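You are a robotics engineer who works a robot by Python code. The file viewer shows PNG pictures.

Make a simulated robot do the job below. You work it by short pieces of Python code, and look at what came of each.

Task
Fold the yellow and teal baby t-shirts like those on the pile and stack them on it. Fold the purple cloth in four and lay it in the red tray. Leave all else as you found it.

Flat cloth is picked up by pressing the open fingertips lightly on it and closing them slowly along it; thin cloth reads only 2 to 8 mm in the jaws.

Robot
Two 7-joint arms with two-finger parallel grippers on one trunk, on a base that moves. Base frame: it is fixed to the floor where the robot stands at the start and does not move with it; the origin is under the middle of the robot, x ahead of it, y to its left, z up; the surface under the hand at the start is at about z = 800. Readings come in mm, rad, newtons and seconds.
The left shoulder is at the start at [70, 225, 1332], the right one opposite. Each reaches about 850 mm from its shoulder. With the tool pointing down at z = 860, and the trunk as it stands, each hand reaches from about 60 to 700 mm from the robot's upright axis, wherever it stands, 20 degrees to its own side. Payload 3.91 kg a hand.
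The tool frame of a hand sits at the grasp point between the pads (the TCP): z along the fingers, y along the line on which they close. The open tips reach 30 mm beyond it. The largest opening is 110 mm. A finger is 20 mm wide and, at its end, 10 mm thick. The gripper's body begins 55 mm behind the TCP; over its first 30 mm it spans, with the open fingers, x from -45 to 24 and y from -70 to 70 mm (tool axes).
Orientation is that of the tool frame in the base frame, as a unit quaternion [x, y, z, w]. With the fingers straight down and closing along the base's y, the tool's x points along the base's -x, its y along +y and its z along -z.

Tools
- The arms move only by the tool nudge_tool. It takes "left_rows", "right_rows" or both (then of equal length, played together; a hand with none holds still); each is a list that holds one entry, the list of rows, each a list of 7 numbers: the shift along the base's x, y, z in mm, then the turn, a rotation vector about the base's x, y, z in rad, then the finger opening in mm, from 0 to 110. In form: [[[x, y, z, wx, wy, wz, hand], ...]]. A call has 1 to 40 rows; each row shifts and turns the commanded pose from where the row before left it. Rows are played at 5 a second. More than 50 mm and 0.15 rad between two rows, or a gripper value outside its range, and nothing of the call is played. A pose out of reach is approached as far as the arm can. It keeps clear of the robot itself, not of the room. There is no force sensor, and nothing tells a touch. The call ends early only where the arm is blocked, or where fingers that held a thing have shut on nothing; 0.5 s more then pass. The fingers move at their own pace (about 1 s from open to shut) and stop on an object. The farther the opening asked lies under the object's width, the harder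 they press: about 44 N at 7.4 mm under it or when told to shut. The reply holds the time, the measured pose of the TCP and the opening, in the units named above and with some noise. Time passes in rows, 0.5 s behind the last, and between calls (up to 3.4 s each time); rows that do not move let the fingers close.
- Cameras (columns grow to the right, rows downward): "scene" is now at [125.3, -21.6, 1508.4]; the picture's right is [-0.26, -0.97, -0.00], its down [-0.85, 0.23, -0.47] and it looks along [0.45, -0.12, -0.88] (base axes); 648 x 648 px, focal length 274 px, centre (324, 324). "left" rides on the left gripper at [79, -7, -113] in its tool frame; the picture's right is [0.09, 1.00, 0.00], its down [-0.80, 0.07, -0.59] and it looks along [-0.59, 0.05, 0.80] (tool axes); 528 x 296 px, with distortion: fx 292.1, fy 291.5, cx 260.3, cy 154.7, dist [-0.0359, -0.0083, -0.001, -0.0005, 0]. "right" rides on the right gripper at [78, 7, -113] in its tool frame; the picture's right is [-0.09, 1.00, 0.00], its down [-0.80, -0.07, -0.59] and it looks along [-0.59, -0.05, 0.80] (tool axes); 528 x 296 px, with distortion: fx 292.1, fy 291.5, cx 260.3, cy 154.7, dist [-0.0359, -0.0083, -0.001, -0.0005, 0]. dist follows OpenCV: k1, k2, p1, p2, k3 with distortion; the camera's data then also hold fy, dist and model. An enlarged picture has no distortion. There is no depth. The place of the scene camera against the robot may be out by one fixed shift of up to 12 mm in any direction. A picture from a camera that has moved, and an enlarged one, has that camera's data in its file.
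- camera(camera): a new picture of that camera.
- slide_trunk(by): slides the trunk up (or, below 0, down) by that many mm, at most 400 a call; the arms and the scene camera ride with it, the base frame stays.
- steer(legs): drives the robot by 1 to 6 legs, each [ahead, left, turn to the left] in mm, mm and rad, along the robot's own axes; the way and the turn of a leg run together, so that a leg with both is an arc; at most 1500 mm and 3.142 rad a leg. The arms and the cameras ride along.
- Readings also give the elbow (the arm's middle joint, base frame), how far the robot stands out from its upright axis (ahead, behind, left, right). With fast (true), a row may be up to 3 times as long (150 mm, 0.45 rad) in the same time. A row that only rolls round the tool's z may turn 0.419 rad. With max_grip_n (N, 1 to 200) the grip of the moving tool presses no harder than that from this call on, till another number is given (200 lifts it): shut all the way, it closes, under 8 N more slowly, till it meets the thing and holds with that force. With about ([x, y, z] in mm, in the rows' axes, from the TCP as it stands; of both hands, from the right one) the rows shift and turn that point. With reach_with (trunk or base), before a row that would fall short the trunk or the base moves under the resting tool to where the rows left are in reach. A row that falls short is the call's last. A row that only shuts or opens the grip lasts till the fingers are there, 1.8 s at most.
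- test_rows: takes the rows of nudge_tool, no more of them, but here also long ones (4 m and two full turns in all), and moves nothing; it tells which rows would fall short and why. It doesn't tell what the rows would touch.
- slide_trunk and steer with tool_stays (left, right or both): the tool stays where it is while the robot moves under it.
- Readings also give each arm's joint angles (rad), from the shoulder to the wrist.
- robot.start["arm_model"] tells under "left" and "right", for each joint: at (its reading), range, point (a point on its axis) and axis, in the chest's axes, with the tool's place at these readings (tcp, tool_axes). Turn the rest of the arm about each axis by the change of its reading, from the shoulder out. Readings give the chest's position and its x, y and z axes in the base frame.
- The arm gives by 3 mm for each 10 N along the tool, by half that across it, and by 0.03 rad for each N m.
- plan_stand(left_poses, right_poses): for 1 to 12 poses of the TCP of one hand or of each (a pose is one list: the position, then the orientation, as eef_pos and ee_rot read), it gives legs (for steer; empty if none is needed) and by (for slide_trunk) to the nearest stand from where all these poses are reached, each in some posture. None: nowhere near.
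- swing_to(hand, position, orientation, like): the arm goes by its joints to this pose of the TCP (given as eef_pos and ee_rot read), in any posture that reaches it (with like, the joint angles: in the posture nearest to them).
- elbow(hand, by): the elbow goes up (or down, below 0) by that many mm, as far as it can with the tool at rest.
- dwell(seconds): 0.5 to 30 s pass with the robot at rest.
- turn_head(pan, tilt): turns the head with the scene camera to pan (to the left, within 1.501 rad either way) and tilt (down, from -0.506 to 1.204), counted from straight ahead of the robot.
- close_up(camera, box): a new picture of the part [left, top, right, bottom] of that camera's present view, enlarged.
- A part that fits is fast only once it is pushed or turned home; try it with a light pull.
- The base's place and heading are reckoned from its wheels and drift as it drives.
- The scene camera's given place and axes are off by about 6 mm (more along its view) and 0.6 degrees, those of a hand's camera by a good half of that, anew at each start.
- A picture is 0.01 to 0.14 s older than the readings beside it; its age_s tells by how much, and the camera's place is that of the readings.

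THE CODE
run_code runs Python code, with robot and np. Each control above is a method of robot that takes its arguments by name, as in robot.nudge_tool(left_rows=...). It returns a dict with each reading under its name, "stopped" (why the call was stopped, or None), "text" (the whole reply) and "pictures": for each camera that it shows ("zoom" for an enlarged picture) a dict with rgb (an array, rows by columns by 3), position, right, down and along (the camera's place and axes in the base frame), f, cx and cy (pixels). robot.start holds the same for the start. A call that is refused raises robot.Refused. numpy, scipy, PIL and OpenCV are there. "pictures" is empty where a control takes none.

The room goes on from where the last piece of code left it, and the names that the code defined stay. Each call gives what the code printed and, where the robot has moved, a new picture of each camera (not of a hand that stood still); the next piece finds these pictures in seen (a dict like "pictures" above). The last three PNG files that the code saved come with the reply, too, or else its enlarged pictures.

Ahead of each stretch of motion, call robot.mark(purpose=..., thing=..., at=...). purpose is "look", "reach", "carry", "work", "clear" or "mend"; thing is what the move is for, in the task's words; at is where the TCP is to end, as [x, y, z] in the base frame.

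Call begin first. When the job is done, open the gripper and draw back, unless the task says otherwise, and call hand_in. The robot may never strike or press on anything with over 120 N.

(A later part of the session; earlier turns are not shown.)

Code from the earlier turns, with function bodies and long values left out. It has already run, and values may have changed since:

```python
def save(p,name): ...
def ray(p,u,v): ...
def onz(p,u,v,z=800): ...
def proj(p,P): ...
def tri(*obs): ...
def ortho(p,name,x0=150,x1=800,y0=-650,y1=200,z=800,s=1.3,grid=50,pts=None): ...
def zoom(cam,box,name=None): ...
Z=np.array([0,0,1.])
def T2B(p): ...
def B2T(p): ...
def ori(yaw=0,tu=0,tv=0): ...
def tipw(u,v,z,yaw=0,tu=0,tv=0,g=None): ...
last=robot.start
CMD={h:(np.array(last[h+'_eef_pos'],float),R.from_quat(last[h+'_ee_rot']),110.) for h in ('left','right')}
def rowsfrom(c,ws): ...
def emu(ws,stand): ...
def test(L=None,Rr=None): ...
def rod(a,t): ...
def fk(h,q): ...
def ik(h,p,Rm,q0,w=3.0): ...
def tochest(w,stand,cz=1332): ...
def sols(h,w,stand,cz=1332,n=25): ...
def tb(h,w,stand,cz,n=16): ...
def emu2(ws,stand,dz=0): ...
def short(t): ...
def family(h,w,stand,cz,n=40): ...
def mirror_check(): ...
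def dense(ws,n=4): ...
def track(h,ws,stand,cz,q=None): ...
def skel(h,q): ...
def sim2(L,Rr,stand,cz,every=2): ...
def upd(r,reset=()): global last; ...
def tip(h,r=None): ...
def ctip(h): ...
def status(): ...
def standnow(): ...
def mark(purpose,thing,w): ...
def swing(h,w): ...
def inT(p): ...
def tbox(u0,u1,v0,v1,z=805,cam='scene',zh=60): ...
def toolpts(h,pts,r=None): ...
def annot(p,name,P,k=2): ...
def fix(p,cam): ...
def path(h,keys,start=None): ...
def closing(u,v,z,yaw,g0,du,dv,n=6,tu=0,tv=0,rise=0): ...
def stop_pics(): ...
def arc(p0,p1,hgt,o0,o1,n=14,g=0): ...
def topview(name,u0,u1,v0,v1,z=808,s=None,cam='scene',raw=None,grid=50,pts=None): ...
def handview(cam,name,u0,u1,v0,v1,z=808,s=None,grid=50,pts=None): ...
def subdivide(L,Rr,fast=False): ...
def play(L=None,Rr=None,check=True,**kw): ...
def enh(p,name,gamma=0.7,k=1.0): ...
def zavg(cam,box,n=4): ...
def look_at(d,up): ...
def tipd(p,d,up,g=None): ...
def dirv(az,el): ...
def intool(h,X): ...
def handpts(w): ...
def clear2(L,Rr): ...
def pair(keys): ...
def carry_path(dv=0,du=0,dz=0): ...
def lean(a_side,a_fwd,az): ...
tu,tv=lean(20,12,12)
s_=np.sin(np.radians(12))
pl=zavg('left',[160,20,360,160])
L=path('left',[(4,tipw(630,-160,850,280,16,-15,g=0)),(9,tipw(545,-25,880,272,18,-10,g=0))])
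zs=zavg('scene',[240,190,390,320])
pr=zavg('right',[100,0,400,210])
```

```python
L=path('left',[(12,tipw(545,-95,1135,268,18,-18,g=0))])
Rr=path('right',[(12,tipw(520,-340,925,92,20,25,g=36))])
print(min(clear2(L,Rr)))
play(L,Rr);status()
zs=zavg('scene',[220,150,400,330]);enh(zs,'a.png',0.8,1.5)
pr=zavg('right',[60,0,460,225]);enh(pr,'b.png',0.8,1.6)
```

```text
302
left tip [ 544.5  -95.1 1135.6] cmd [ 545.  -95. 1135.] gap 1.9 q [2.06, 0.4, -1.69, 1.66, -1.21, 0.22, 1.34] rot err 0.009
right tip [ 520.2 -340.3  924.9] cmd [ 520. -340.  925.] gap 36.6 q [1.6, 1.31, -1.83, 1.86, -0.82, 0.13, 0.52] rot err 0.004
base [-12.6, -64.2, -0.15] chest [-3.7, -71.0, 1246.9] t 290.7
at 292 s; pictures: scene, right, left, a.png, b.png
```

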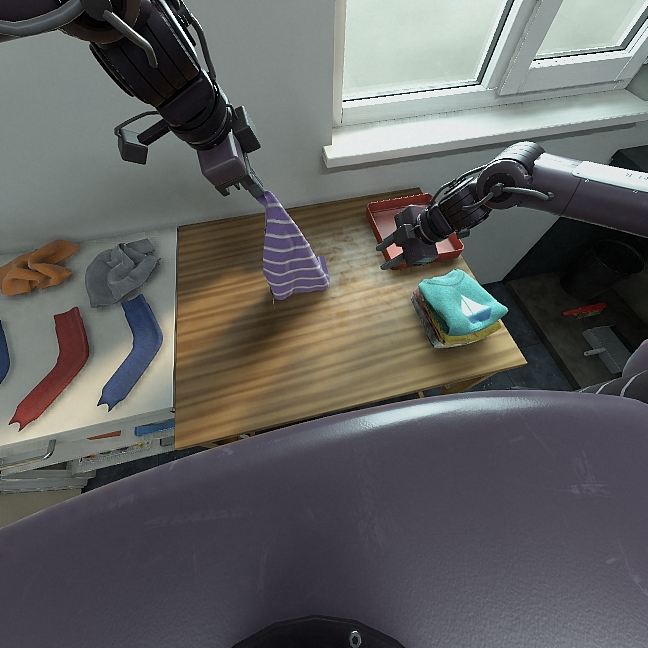

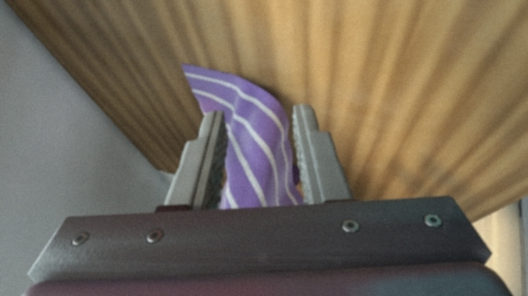

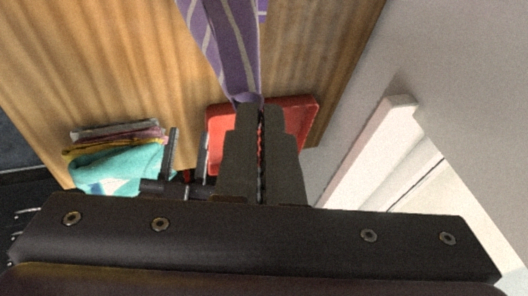

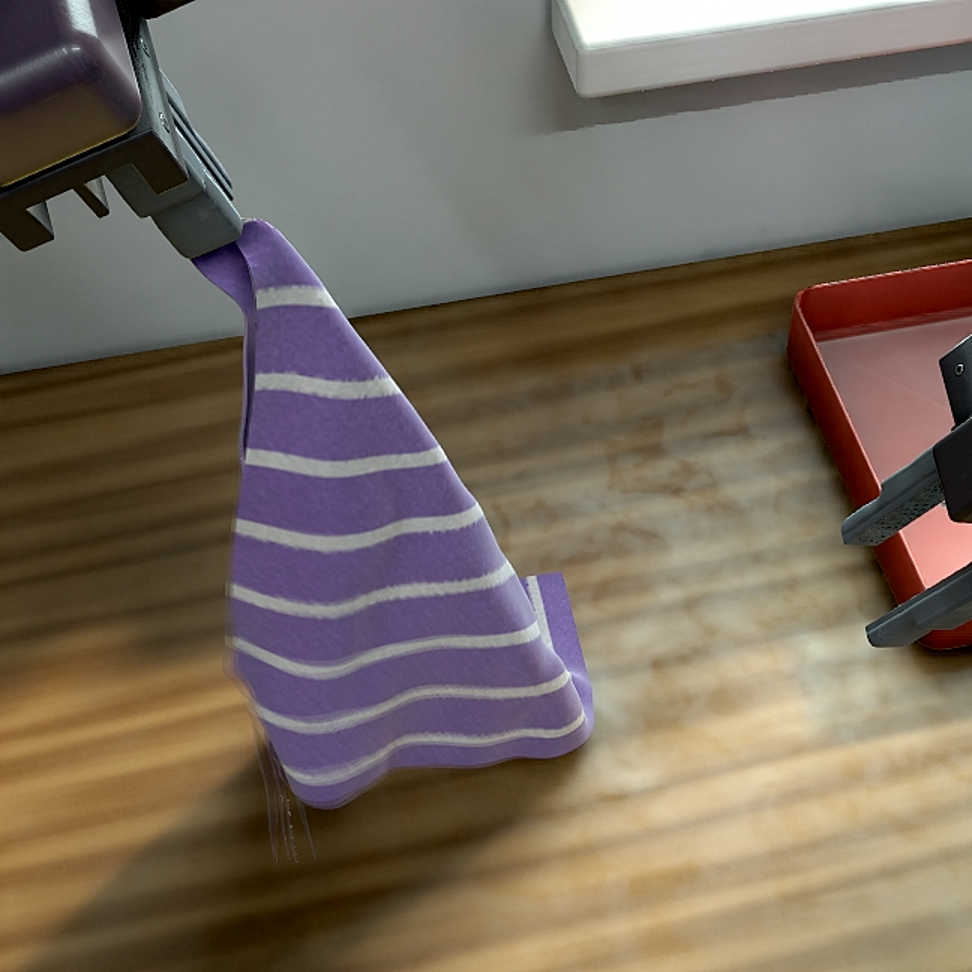

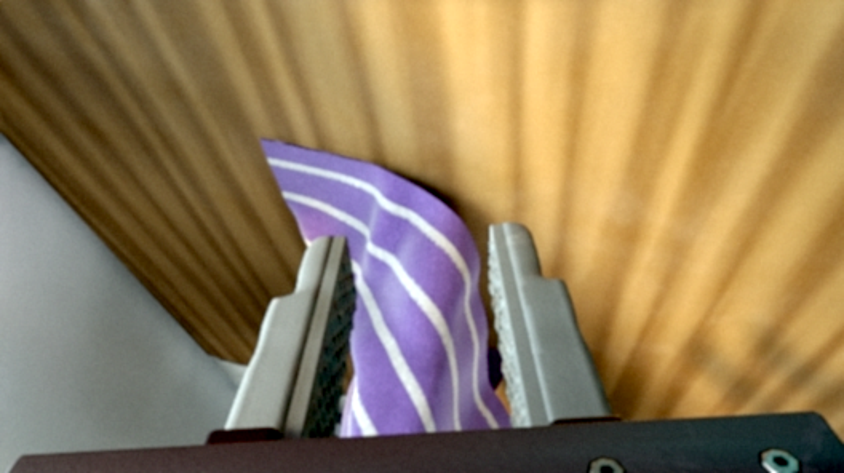

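```python
zs=zavg('scene',[235,180,365,320],2);enh(zs,'a.png',0.8,1.4)
pl=zavg('left',[130,0,330,130],2);enh(pl,'b.png',0.8,1.6)
```

```text
at 292 s; pictures: a.png, b.png
```

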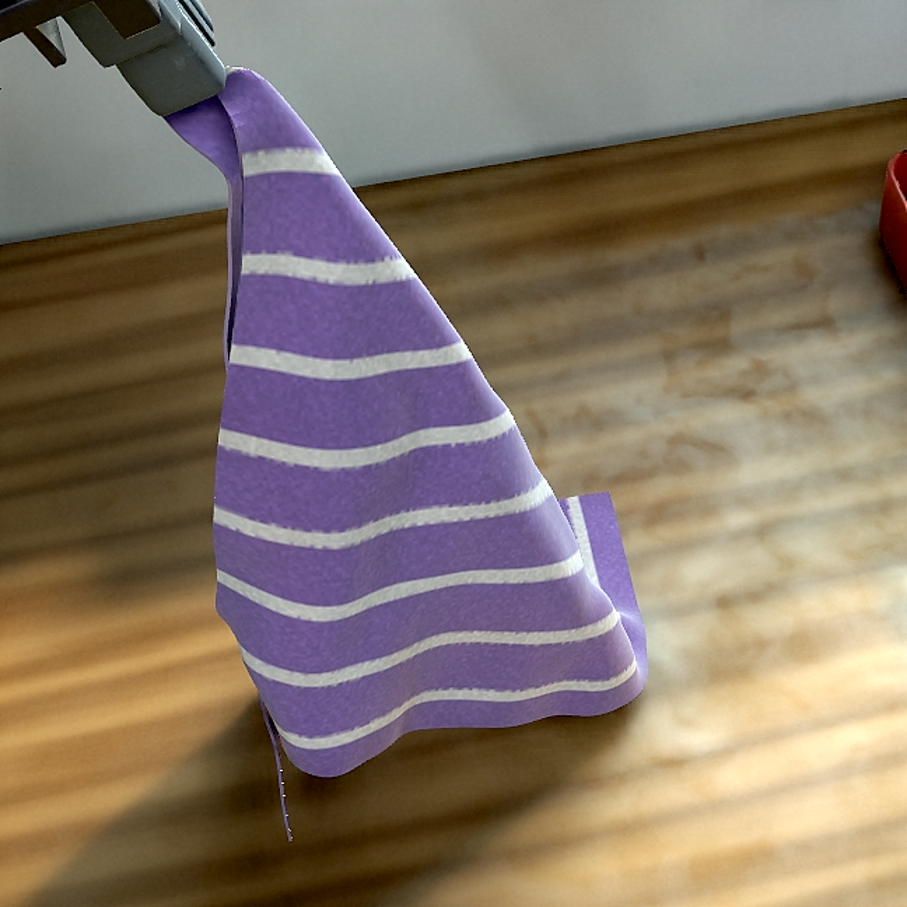

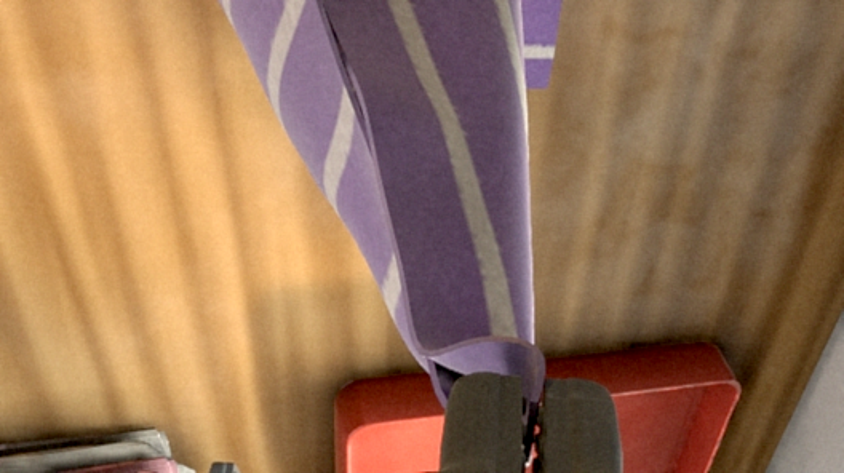

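```python
L=path('left',[(10,tipw(560,-90,1250,300,25,-18,g=0))])
Rr=path('right',[(12,tipd((440,-260,990),dirv(50,-20),Z,36))])
print(min(clear2(L,Rr[:10])),short(test(L+[L[-1]]*2,Rr)))
```

```text
284 every row is in reach
at 292 s; pictures: scene
```

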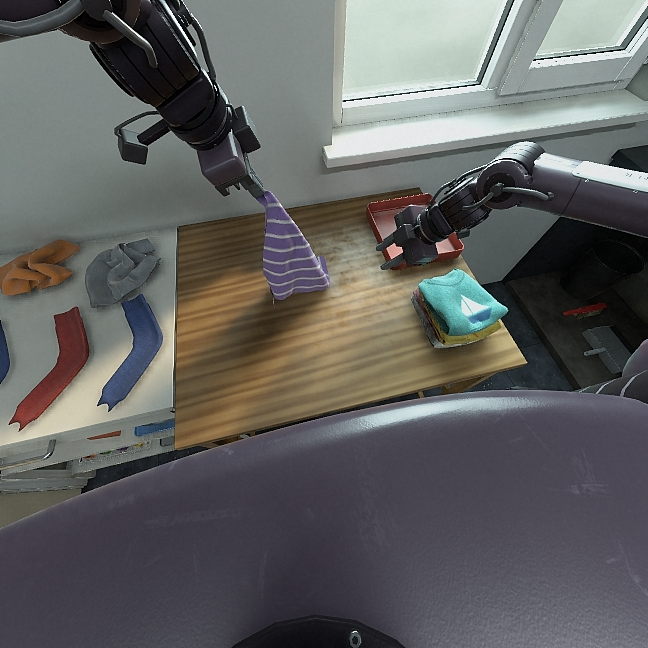

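```python
play(L);status()
```

```text
left tip [ 560.   -89.5 1251.2] cmd [ 560.  -90. 1250.] gap 1.9 q [2.32, 0.37, -1.73, 1.55, -1.23, 0.38, 1.87] rot err 0.009
right tip [ 519.5 -339.7  925.1] cmd [ 520. -340.  925.] gap 36.6 q [1.6, 1.31, -1.83, 1.86, -0.82, 0.13, 0.52] rot err 0.004
base [-12.6, -64.2, -0.15] chest [-3.8, -70.9, 1246.1] t 294.5
at 295 s; pictures: scene, left
```

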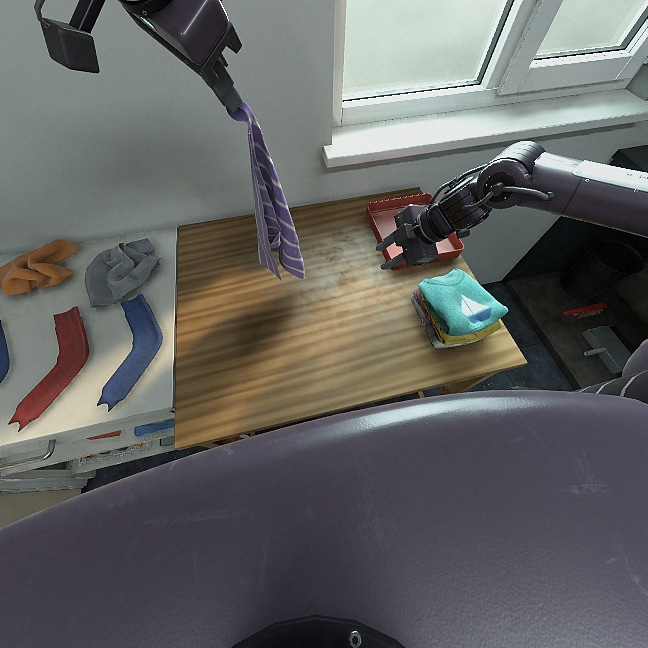

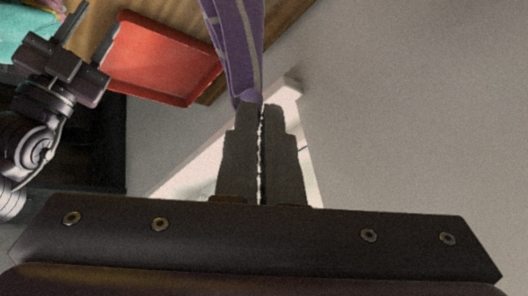

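```python
zs=zavg('scene',[190,90,380,300],1);enh(zs,'a.png',0.8,1.5)
```

```text
at 298 s; pictures: a.png
```

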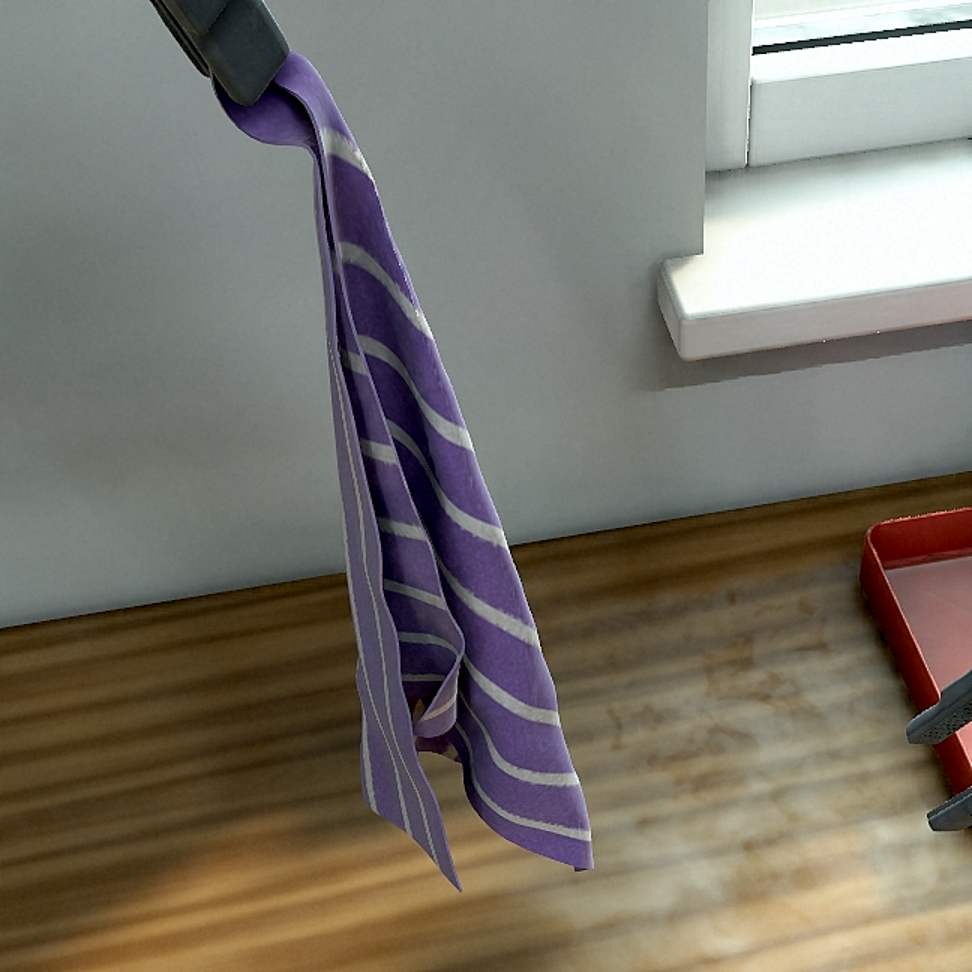

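```python
z1=zavg('scene',[252,222,306,284],1);enh(z1,'a.png',0.8,1.5)
g=tip('left')
for nm,p in [('NR',(415,730)),('edge8',(463,650)),('FL',(460,890)),('R tip',(592,868))]:
    print(nm,[(onz(zs,p[0]/1.5,p[1]/1.5,z).round().tolist(),round(np.linalg.norm(onz(zs,p[0]/1.5,p[1]/1.5,z)-g))) for z in (880,920,960,1000)])
```

```text
NR [([666.0, -87.0, 880.0], 386), ([626.0, -87.0, 920.0], 338), ([587.0, -87.0, 960.0], 292), ([548.0, -87.0, 1000.0], 251)]
edge8 [([720.0, -125.0, 880.0], 406), ([677.0, -123.0, 920.0], 353), ([633.0, -120.0, 960.0], 302), ([590.0, -117.0, 1000.0], 254)]
FL [([549.0, -90.0, 880.0], 371), ([518.0, -90.0, 920.0], 334), ([487.0, -90.0, 960.0], 300), ([457.0, -89.0, 1000.0], 272)]
R tip [([544.0, -160.0, 880.0], 378), ([514.0, -155.0, 920.0], 341), ([483.0, -150.0, 960.0], 307), ([453.0, -144.0, 1000.0], 278)]
at 298 s; pictures: a.png
```

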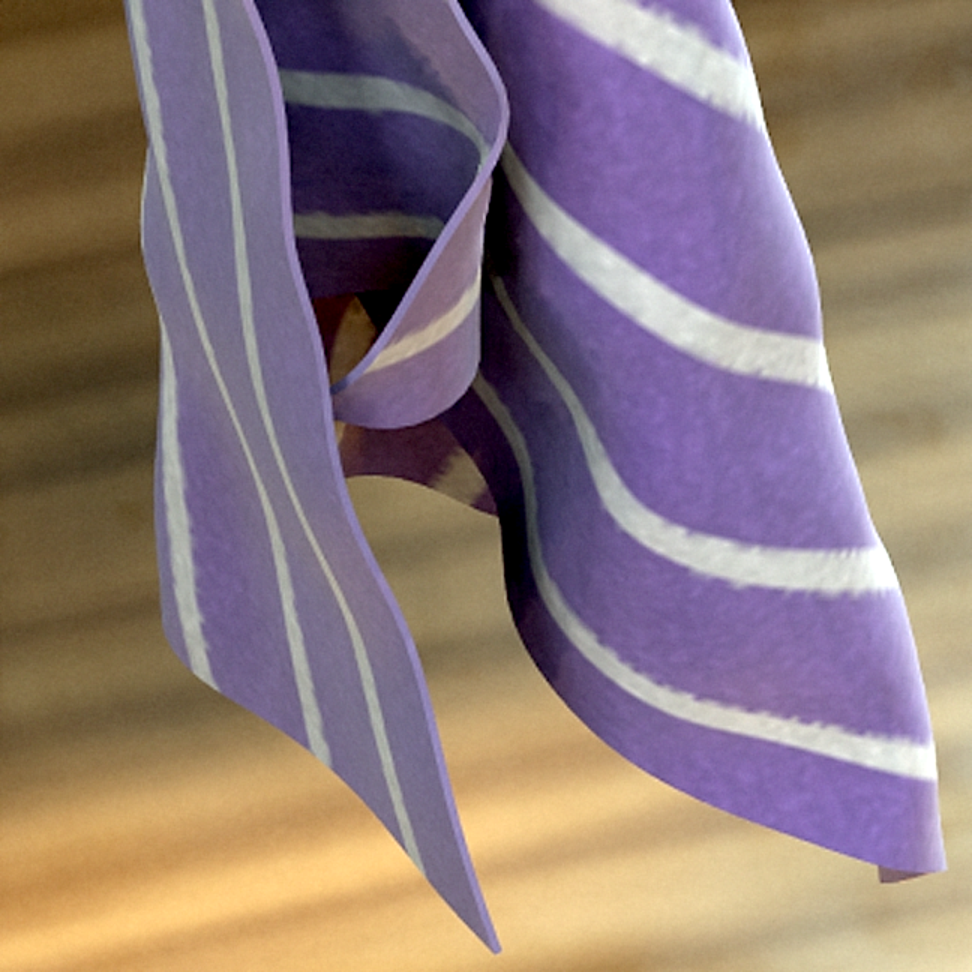

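```python
d=dirv(18,-15)
Rr=path('right',[(6,tipw(440,-270,985,120,40,25,g=20)),(10,tipd((425,-142,1000),d,Z,12))])
print(short(test(None,Rr)))
mark('reach','purple cloth',tipd((525,-110,975),d,Z))
play(None,Rr);status()
pr=zavg('right',[140,0,380,150],2);enh(pr,'a.png',0.8,1.8)
z1=zavg('scene',[252,222,306,284],1);enh(z1,'b.png',0.8,1.2)
```

```text
right hand would fall short: row 10, 11, 12, 13, 14, 15, 16 (row 10: the arm would meet the robot's body; short by 18.0 mm and 0.14 rad; the last pose is in reach with the trunk moved by 50.0 mm
NOT PLAYED: right hand would fall short: row 10, 14, 15, 16, 17, 18, 19, 20, 21, 22, 23, 24, 25, 26 (row 10: joint 4 at its end (1 is at the shoulder); short by 9.0 mm and 0.087 rad; the last pose is in reach with the trunk moved by 50.0 mm; with reach_with the robot looks for a place from which the rows are in reach)
Traceback (most recent call last):
  File "code127", line 6, in <module>
    play(None,Rr);status()
    ~~~~^^^^^^^^^
  File "code31", line 25, in play
    if 'every row is in reach' not in t: print('NOT PLAYED:',t);raise RuntimeError('reach')
                                                                ^^^^^^^^^^^^^^^^^^^^^^^^^^^
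RuntimeError: reach
at 298 s; pictures: scene
```

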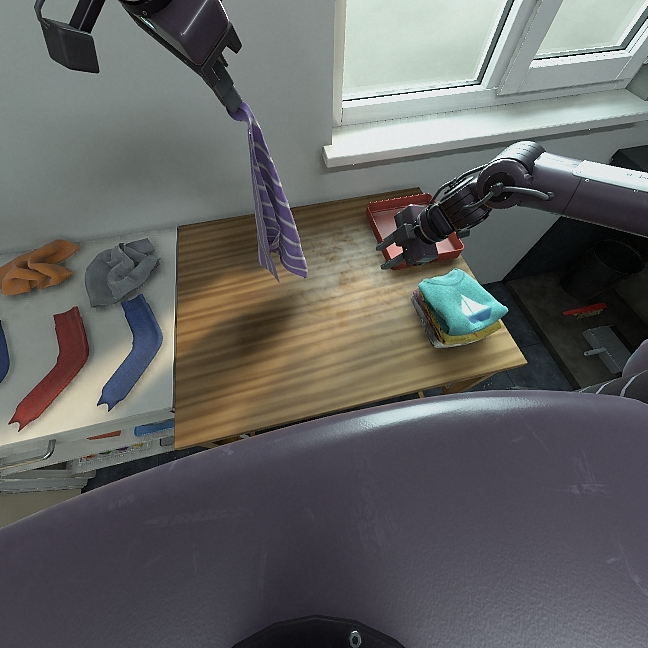

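```python
sh=[tipw(565,-45,1255,303,25,-18,g=0),tipw(570,-130,1262,306,25,-18,g=0),tipw(575,-35,1255,309,25,-18,g=0),tipw(580,-125,1262,312,25,-18,g=0),tipw(585,-70,1255,315,25,-18,g=0)]
sh+=path('left',[(4,tipw(590,-70,1252,328,25,-18,g=0))],start=sh[-1])
mark('work','purple cloth',sh[-1])
play(sh,fast=True);status()
```

```text
left tip [ 589.9  -69.4 1253. ] cmd [ 590.  -70. 1252.] gap 1.9 q [2.29, 0.37, -1.76, 1.44, -1.23, 0.39, 2.24] rot err 0.003
right tip [ 519.6 -338.9  925.2] cmd [ 520. -340.  925.] gap 36.6 q [1.6, 1.31, -1.83, 1.86, -0.82, 0.13, 0.52] rot err 0.002
base [-12.6, -64.2, -0.15] chest [-3.5, -70.2, 1247.0] t 299.8
at 300 s; pictures: scene, left
```

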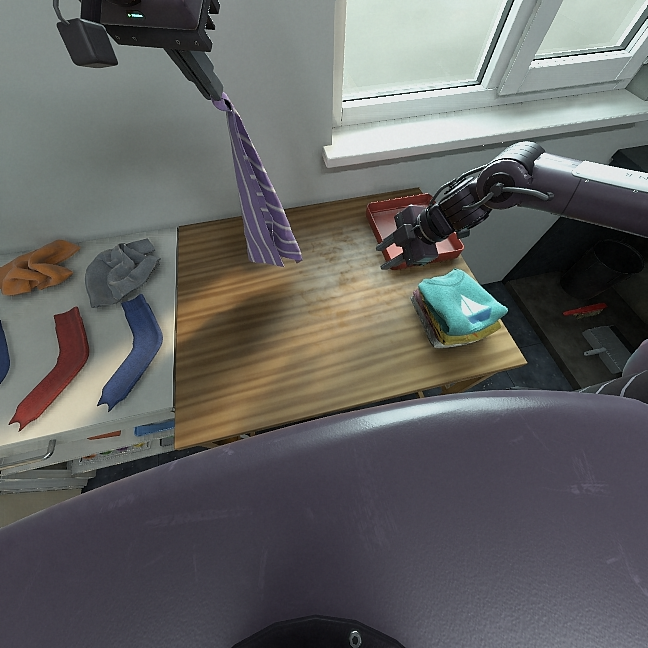

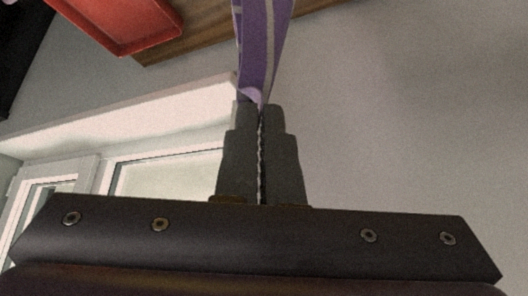

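```python
zs=zavg('scene',[190,90,380,300],1);enh(zs,'a.png',0.8,1.5)
```

```text
at 303 s; pictures: a.png
```

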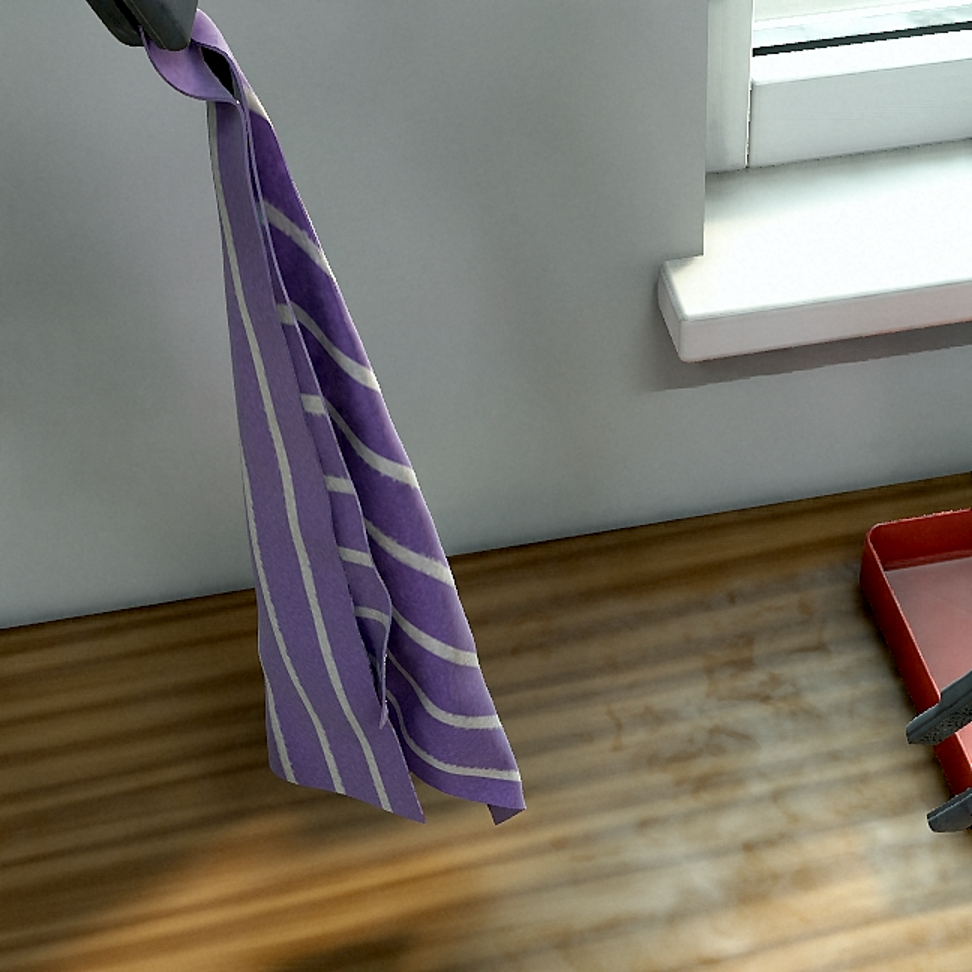

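```python
g=tip('left')
for nm,p in [('NR',(380,727)),('FL',(424,823)),('R tip',(525,808))]:
    print(nm,[(onz(zs,p[0]/1.5,p[1]/1.5,z).round().tolist(),round(np.linalg.norm(onz(zs,p[0]/1.5,p[1]/1.5,z)-g))) for z in (880,920,960,1000)])
d=dirv(38,-15)
Rr=path('right',[(6,tipw(470,-280,985,130,35,30,g=26)),(9,tipd((478,-160,1000),d,Z,24))])
print(short(test(None,Rr)))
mark('reach','purple cloth',tipd((560,-90,975),d,Z))
play(None,Rr);status()
pr=zavg('right',[140,0,380,150],1);enh(pr,'a.png',0.8,1.8)
z1=zavg('scene',[252,215,306,277],1);enh(z1,'b.png',0.8,1.3)
```

```text
NR [([674.0, -68.0, 880.0], 382), ([634.0, -70.0, 920.0], 336), ([594.0, -71.0, 960.0], 293), ([554.0, -72.0, 1000.0], 256)]
FL [([599.0, -80.0, 880.0], 373), ([564.0, -80.0, 920.0], 334), ([530.0, -81.0, 960.0], 299), ([496.0, -81.0, 1000.0], 270)]
R tip [([594.0, -135.0, 880.0], 379), ([560.0, -131.0, 920.0], 340), ([526.0, -128.0, 960.0], 306), ([492.0, -124.0, 1000.0], 277)]
every row is in reach
left tip [ 590.   -69.7 1252.7] cmd [ 590.  -70. 1252.] gap 1.9 q [2.29, 0.37, -1.76, 1.44, -1.23, 0.39, 2.24] rot err 0.004
right tip [ 477.7 -158.9 1000.8] cmd [ 478. -160. 1000.] gap 25.5 q [1.26, 1.28, -2.08, 2.32, 0.48, -0.32, -2.11] rot err 0.002
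base [-12.6, -64.2, -0.15] chest [-4.0, -70.4, 1248.2] t 312.2
at 312 s; pictures: scene, right, a.png, b.png
```

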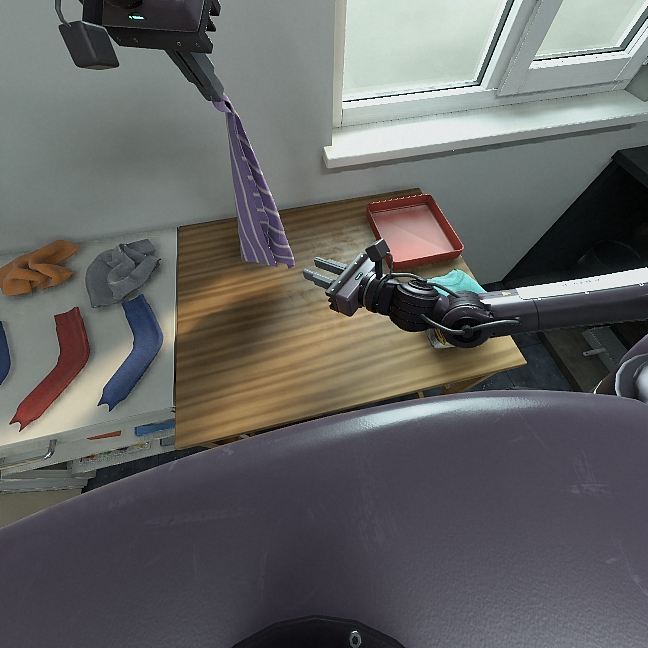

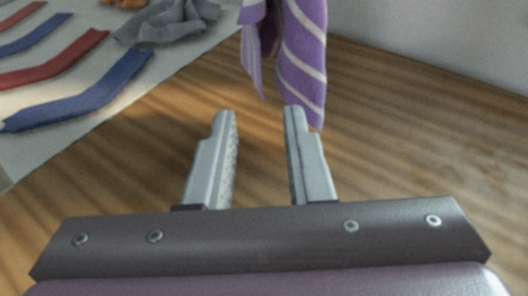

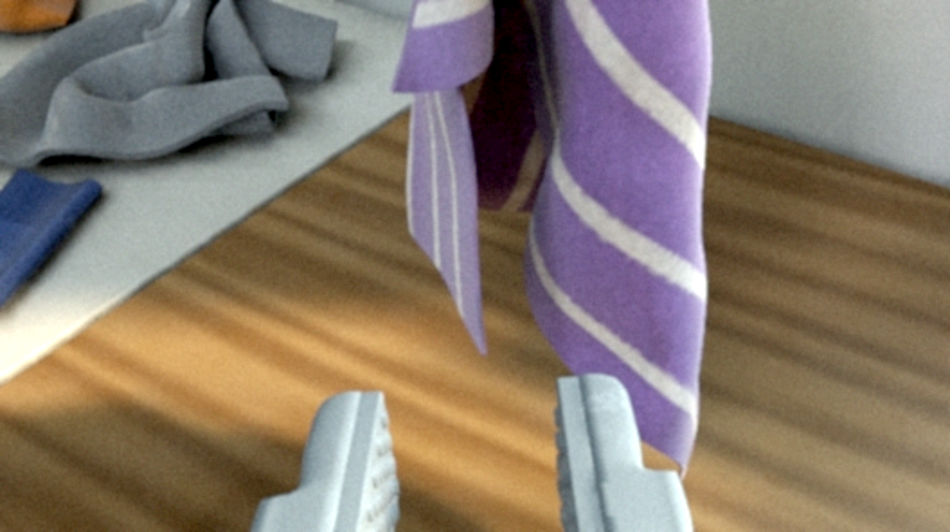

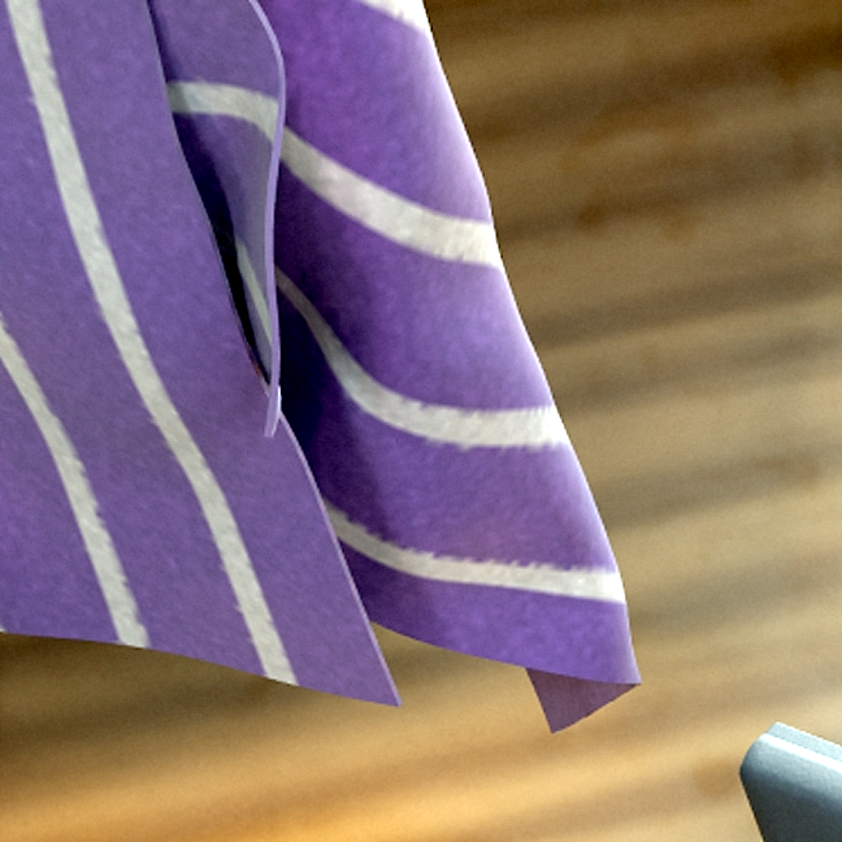

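```python
for n,s,r_ in [('NR',(269,436),(391,92)),('FL',(400,706),(485,353)),('stripe9 at edge',(275,340),(412,25)),('R tip',(640,683),(684,474))]:
    X,e=tri((z1,s[0]/1.3,s[1]/1.3),(pr,r_[0]/1.8,r_[1]/1.8));print(n,X,e,round(np.linalg.norm(X-g)))
pr2=zavg('right',[140,0,380,150],1);enh(pr2,'a.png',0.8,1.8)
```

```text
NR [ 547.   -83.7 1007.1] [1.5, 1.5] 250
FL [558.2 -93.5 929.4] [1.6, 1.6] 326
stripe9 at edge [ 552.   -87.9 1020.3] [1.3, 1.3] 237
R tip [ 598.5 -139.1  871.8] [0.3, 0.3] 388
at 312 s; pictures: a.png
```

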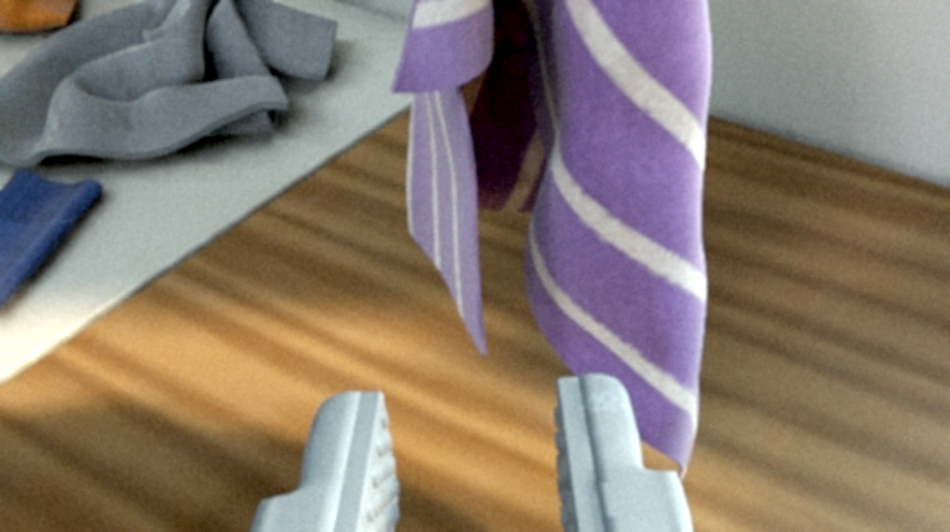

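```python
for az in (20,25,30,35):
    d=dirv(az,-6);c=np.array([555.5,-84,1014.])+8*d
    Rr=path('right',[(5,tipd(c-45*d,d,Z,22)),(5,tipd(c,d,Z,22))])
    t=short(test(None,Rr));print(az,t)
    if 'every' in t: break
play(None,Rr);status()
pr=zavg('right',[180,20,340,160],1);enh(pr,'a.png',0.8,1.8)
z1=zavg('scene',[252,215,306,277],1);enh(z1,'b.png',0.8,1.3)
```

```text
20 every row is in reach
left tip [ 589.8  -68.9 1252.7] cmd [ 590.  -70. 1252.] gap 1.9 q [2.29, 0.37, -1.76, 1.45, -1.23, 0.39, 2.24] rot err 0.004
right tip [ 562.6  -80.6 1013.7] cmd [ 563.   -81.3 1013.2] gap 22.6 q [1.1, 0.67, -1.94, 2.0, 1.0, -0.77, -2.33] rot err 0.004
base [-12.6, -64.2, -0.15] chest [-3.3, -69.7, 1247.2] t 314.6
at 316 s; pictures: scene, right, a.png, b.png
```

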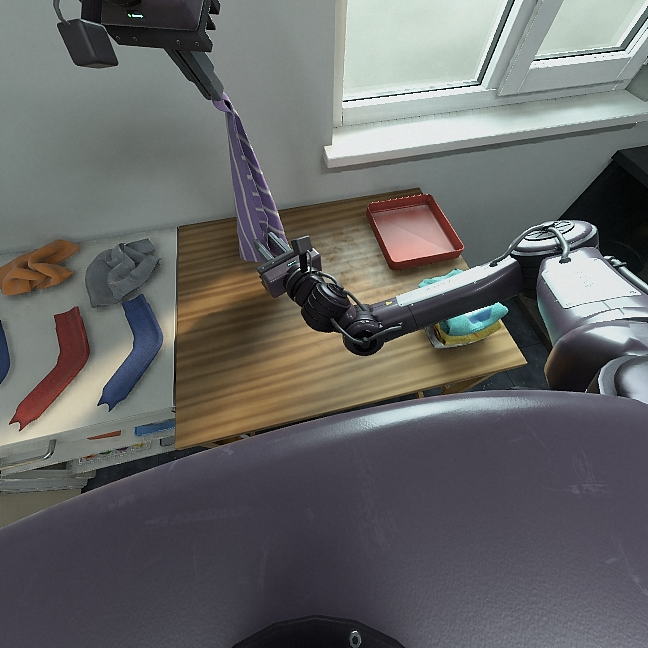

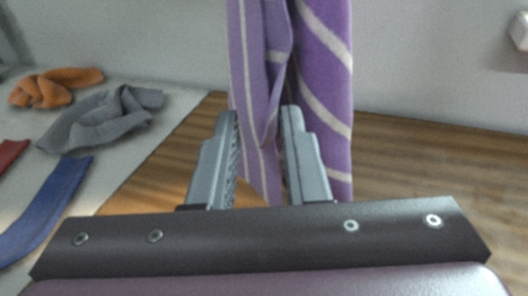

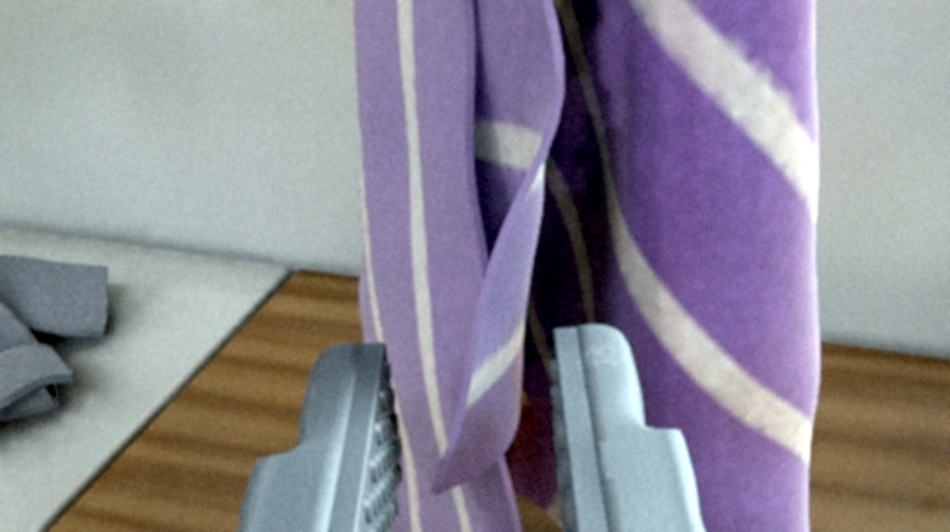

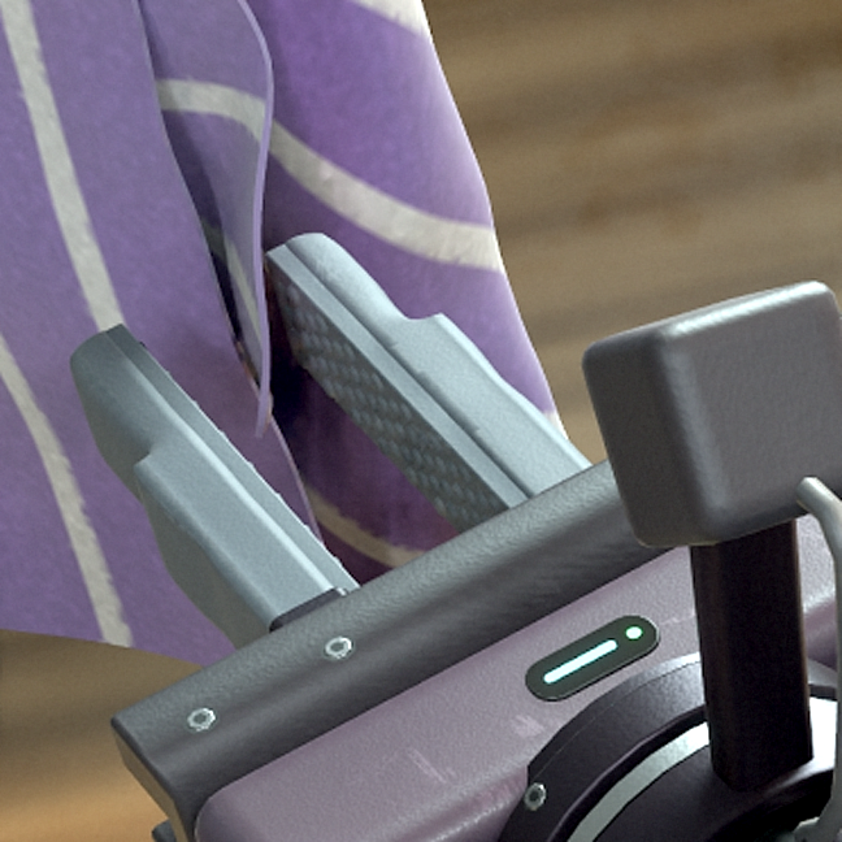

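```python
print(status())
print(c,d)
from PIL import Image
for cam in ('scene','right','left'):
    r=robot.camera(camera=cam)
    Image.fromarray(r['pictures'][cam]['rgb']).resize((r['pictures'][cam]['rgb'].shape[1]*2,r['pictures'][cam]['rgb'].shape[0]*2)).save(f'now_{cam}.png')
```

```text
left tip [ 589.8  -68.9 1252.7] cmd [ 590.  -70. 1252.] gap 1.9 q [2.29, 0.37, -1.76, 1.45, -1.23, 0.39, 2.24] rot err 0.004
right tip [ 562.6  -80.6 1013.7] cmd [ 563.   -81.3 1013.2] gap 22.6 q [1.1, 0.67, -1.94, 2.0, 1.0, -0.77, -2.33] rot err 0.004
base [-12.6, -64.2, -0.15] chest [-3.3, -69.7, 1247.2] t 314.6
None
[ 563.   -81.3 1013.2] [ 0.9  0.3 -0.1]
at 316 s; pictures: now_scene.png, now_right.png, now_left.png
```

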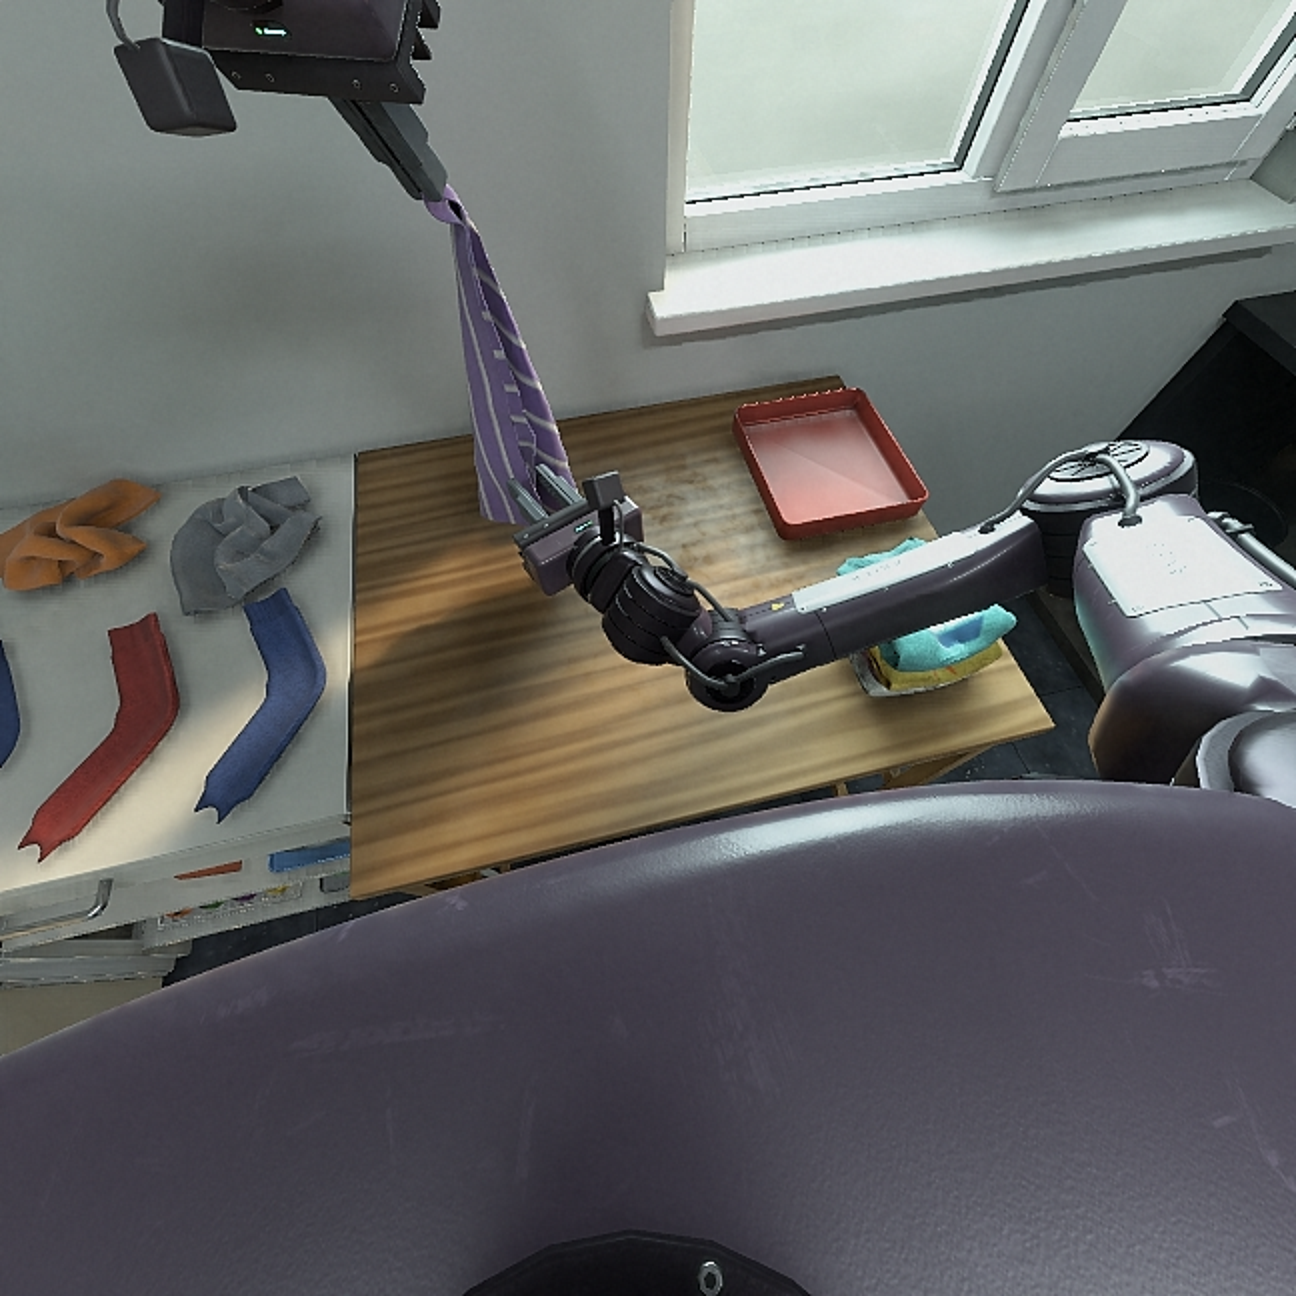

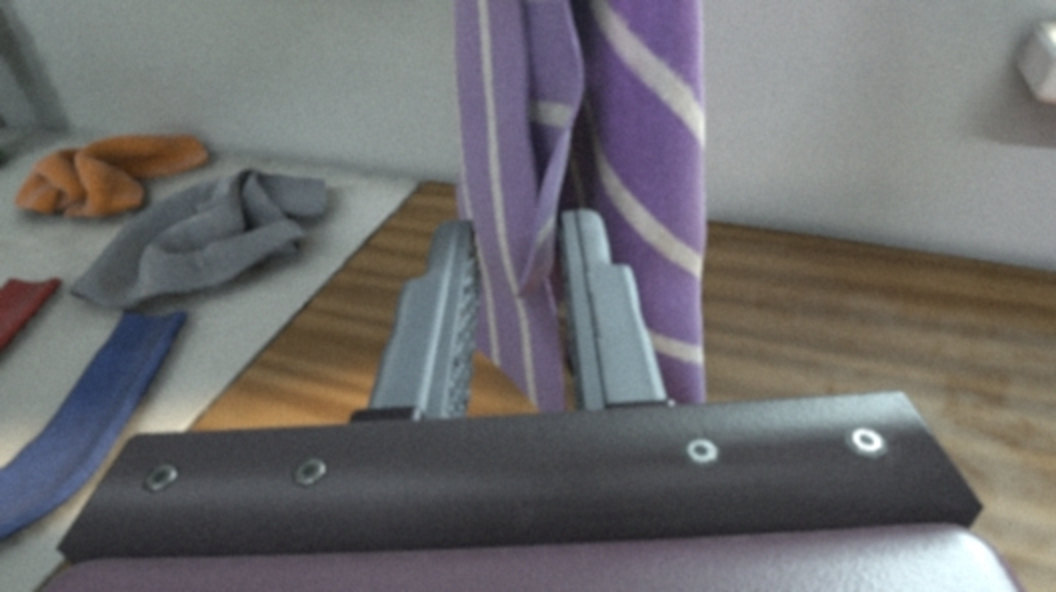

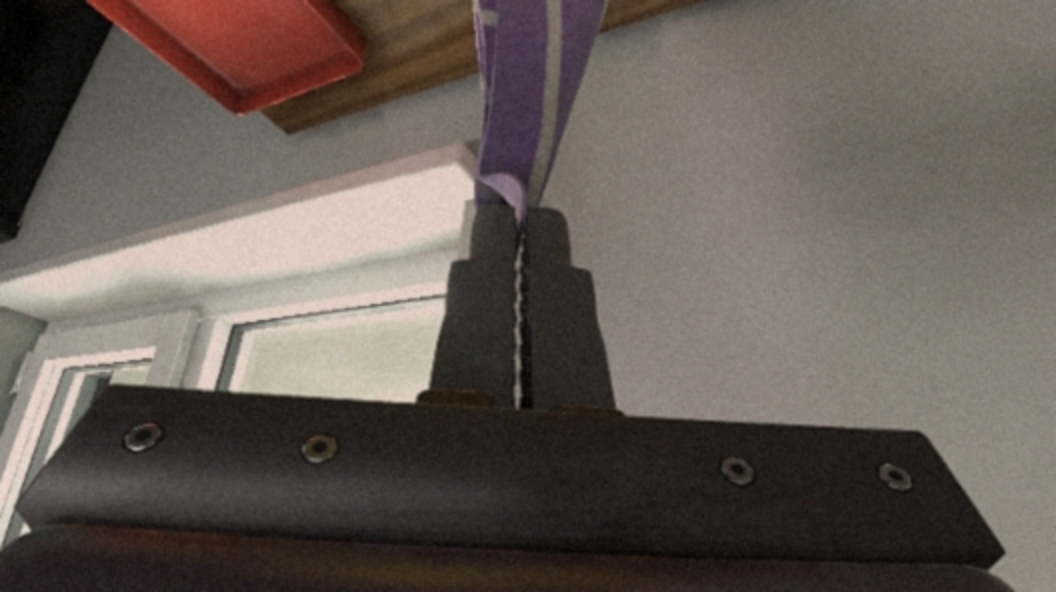

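```python
ws=[tipd(c,d,Z,g) for g in (15,8,0,0,0)]
mark('reach','purple cloth',ws[-1])
play(None,ws);status()
p=zavg('right',[180,60,360,220],4);enh(p,'r1.png',1.0,1.2) if False else Image.fromarray(p['rgb']).save('r1.png')
p=zavg('scene',[200,80,340,300],4);Image.fromarray(p['rgb']).save('s1.png')
```

```text
left tip [ 589.9  -68.8 1252.7] cmd [ 590.  -70. 1252.] gap 1.9 q [2.29, 0.37, -1.76, 1.44, -1.23, 0.39, 2.24] rot err 0.004
right tip [ 562.3  -80.4 1013.7] cmd [ 563.   -81.3 1013.2] gap 1.9 q [1.1, 0.68, -1.94, 2.0, 1.0, -0.77, -2.33] rot err 0.009
base [-12.6, -64.2, -0.15] chest [-3.3, -69.6, 1247.2] t 317.9
at 318 s; pictures: scene, right, r1.png, s1.png
```

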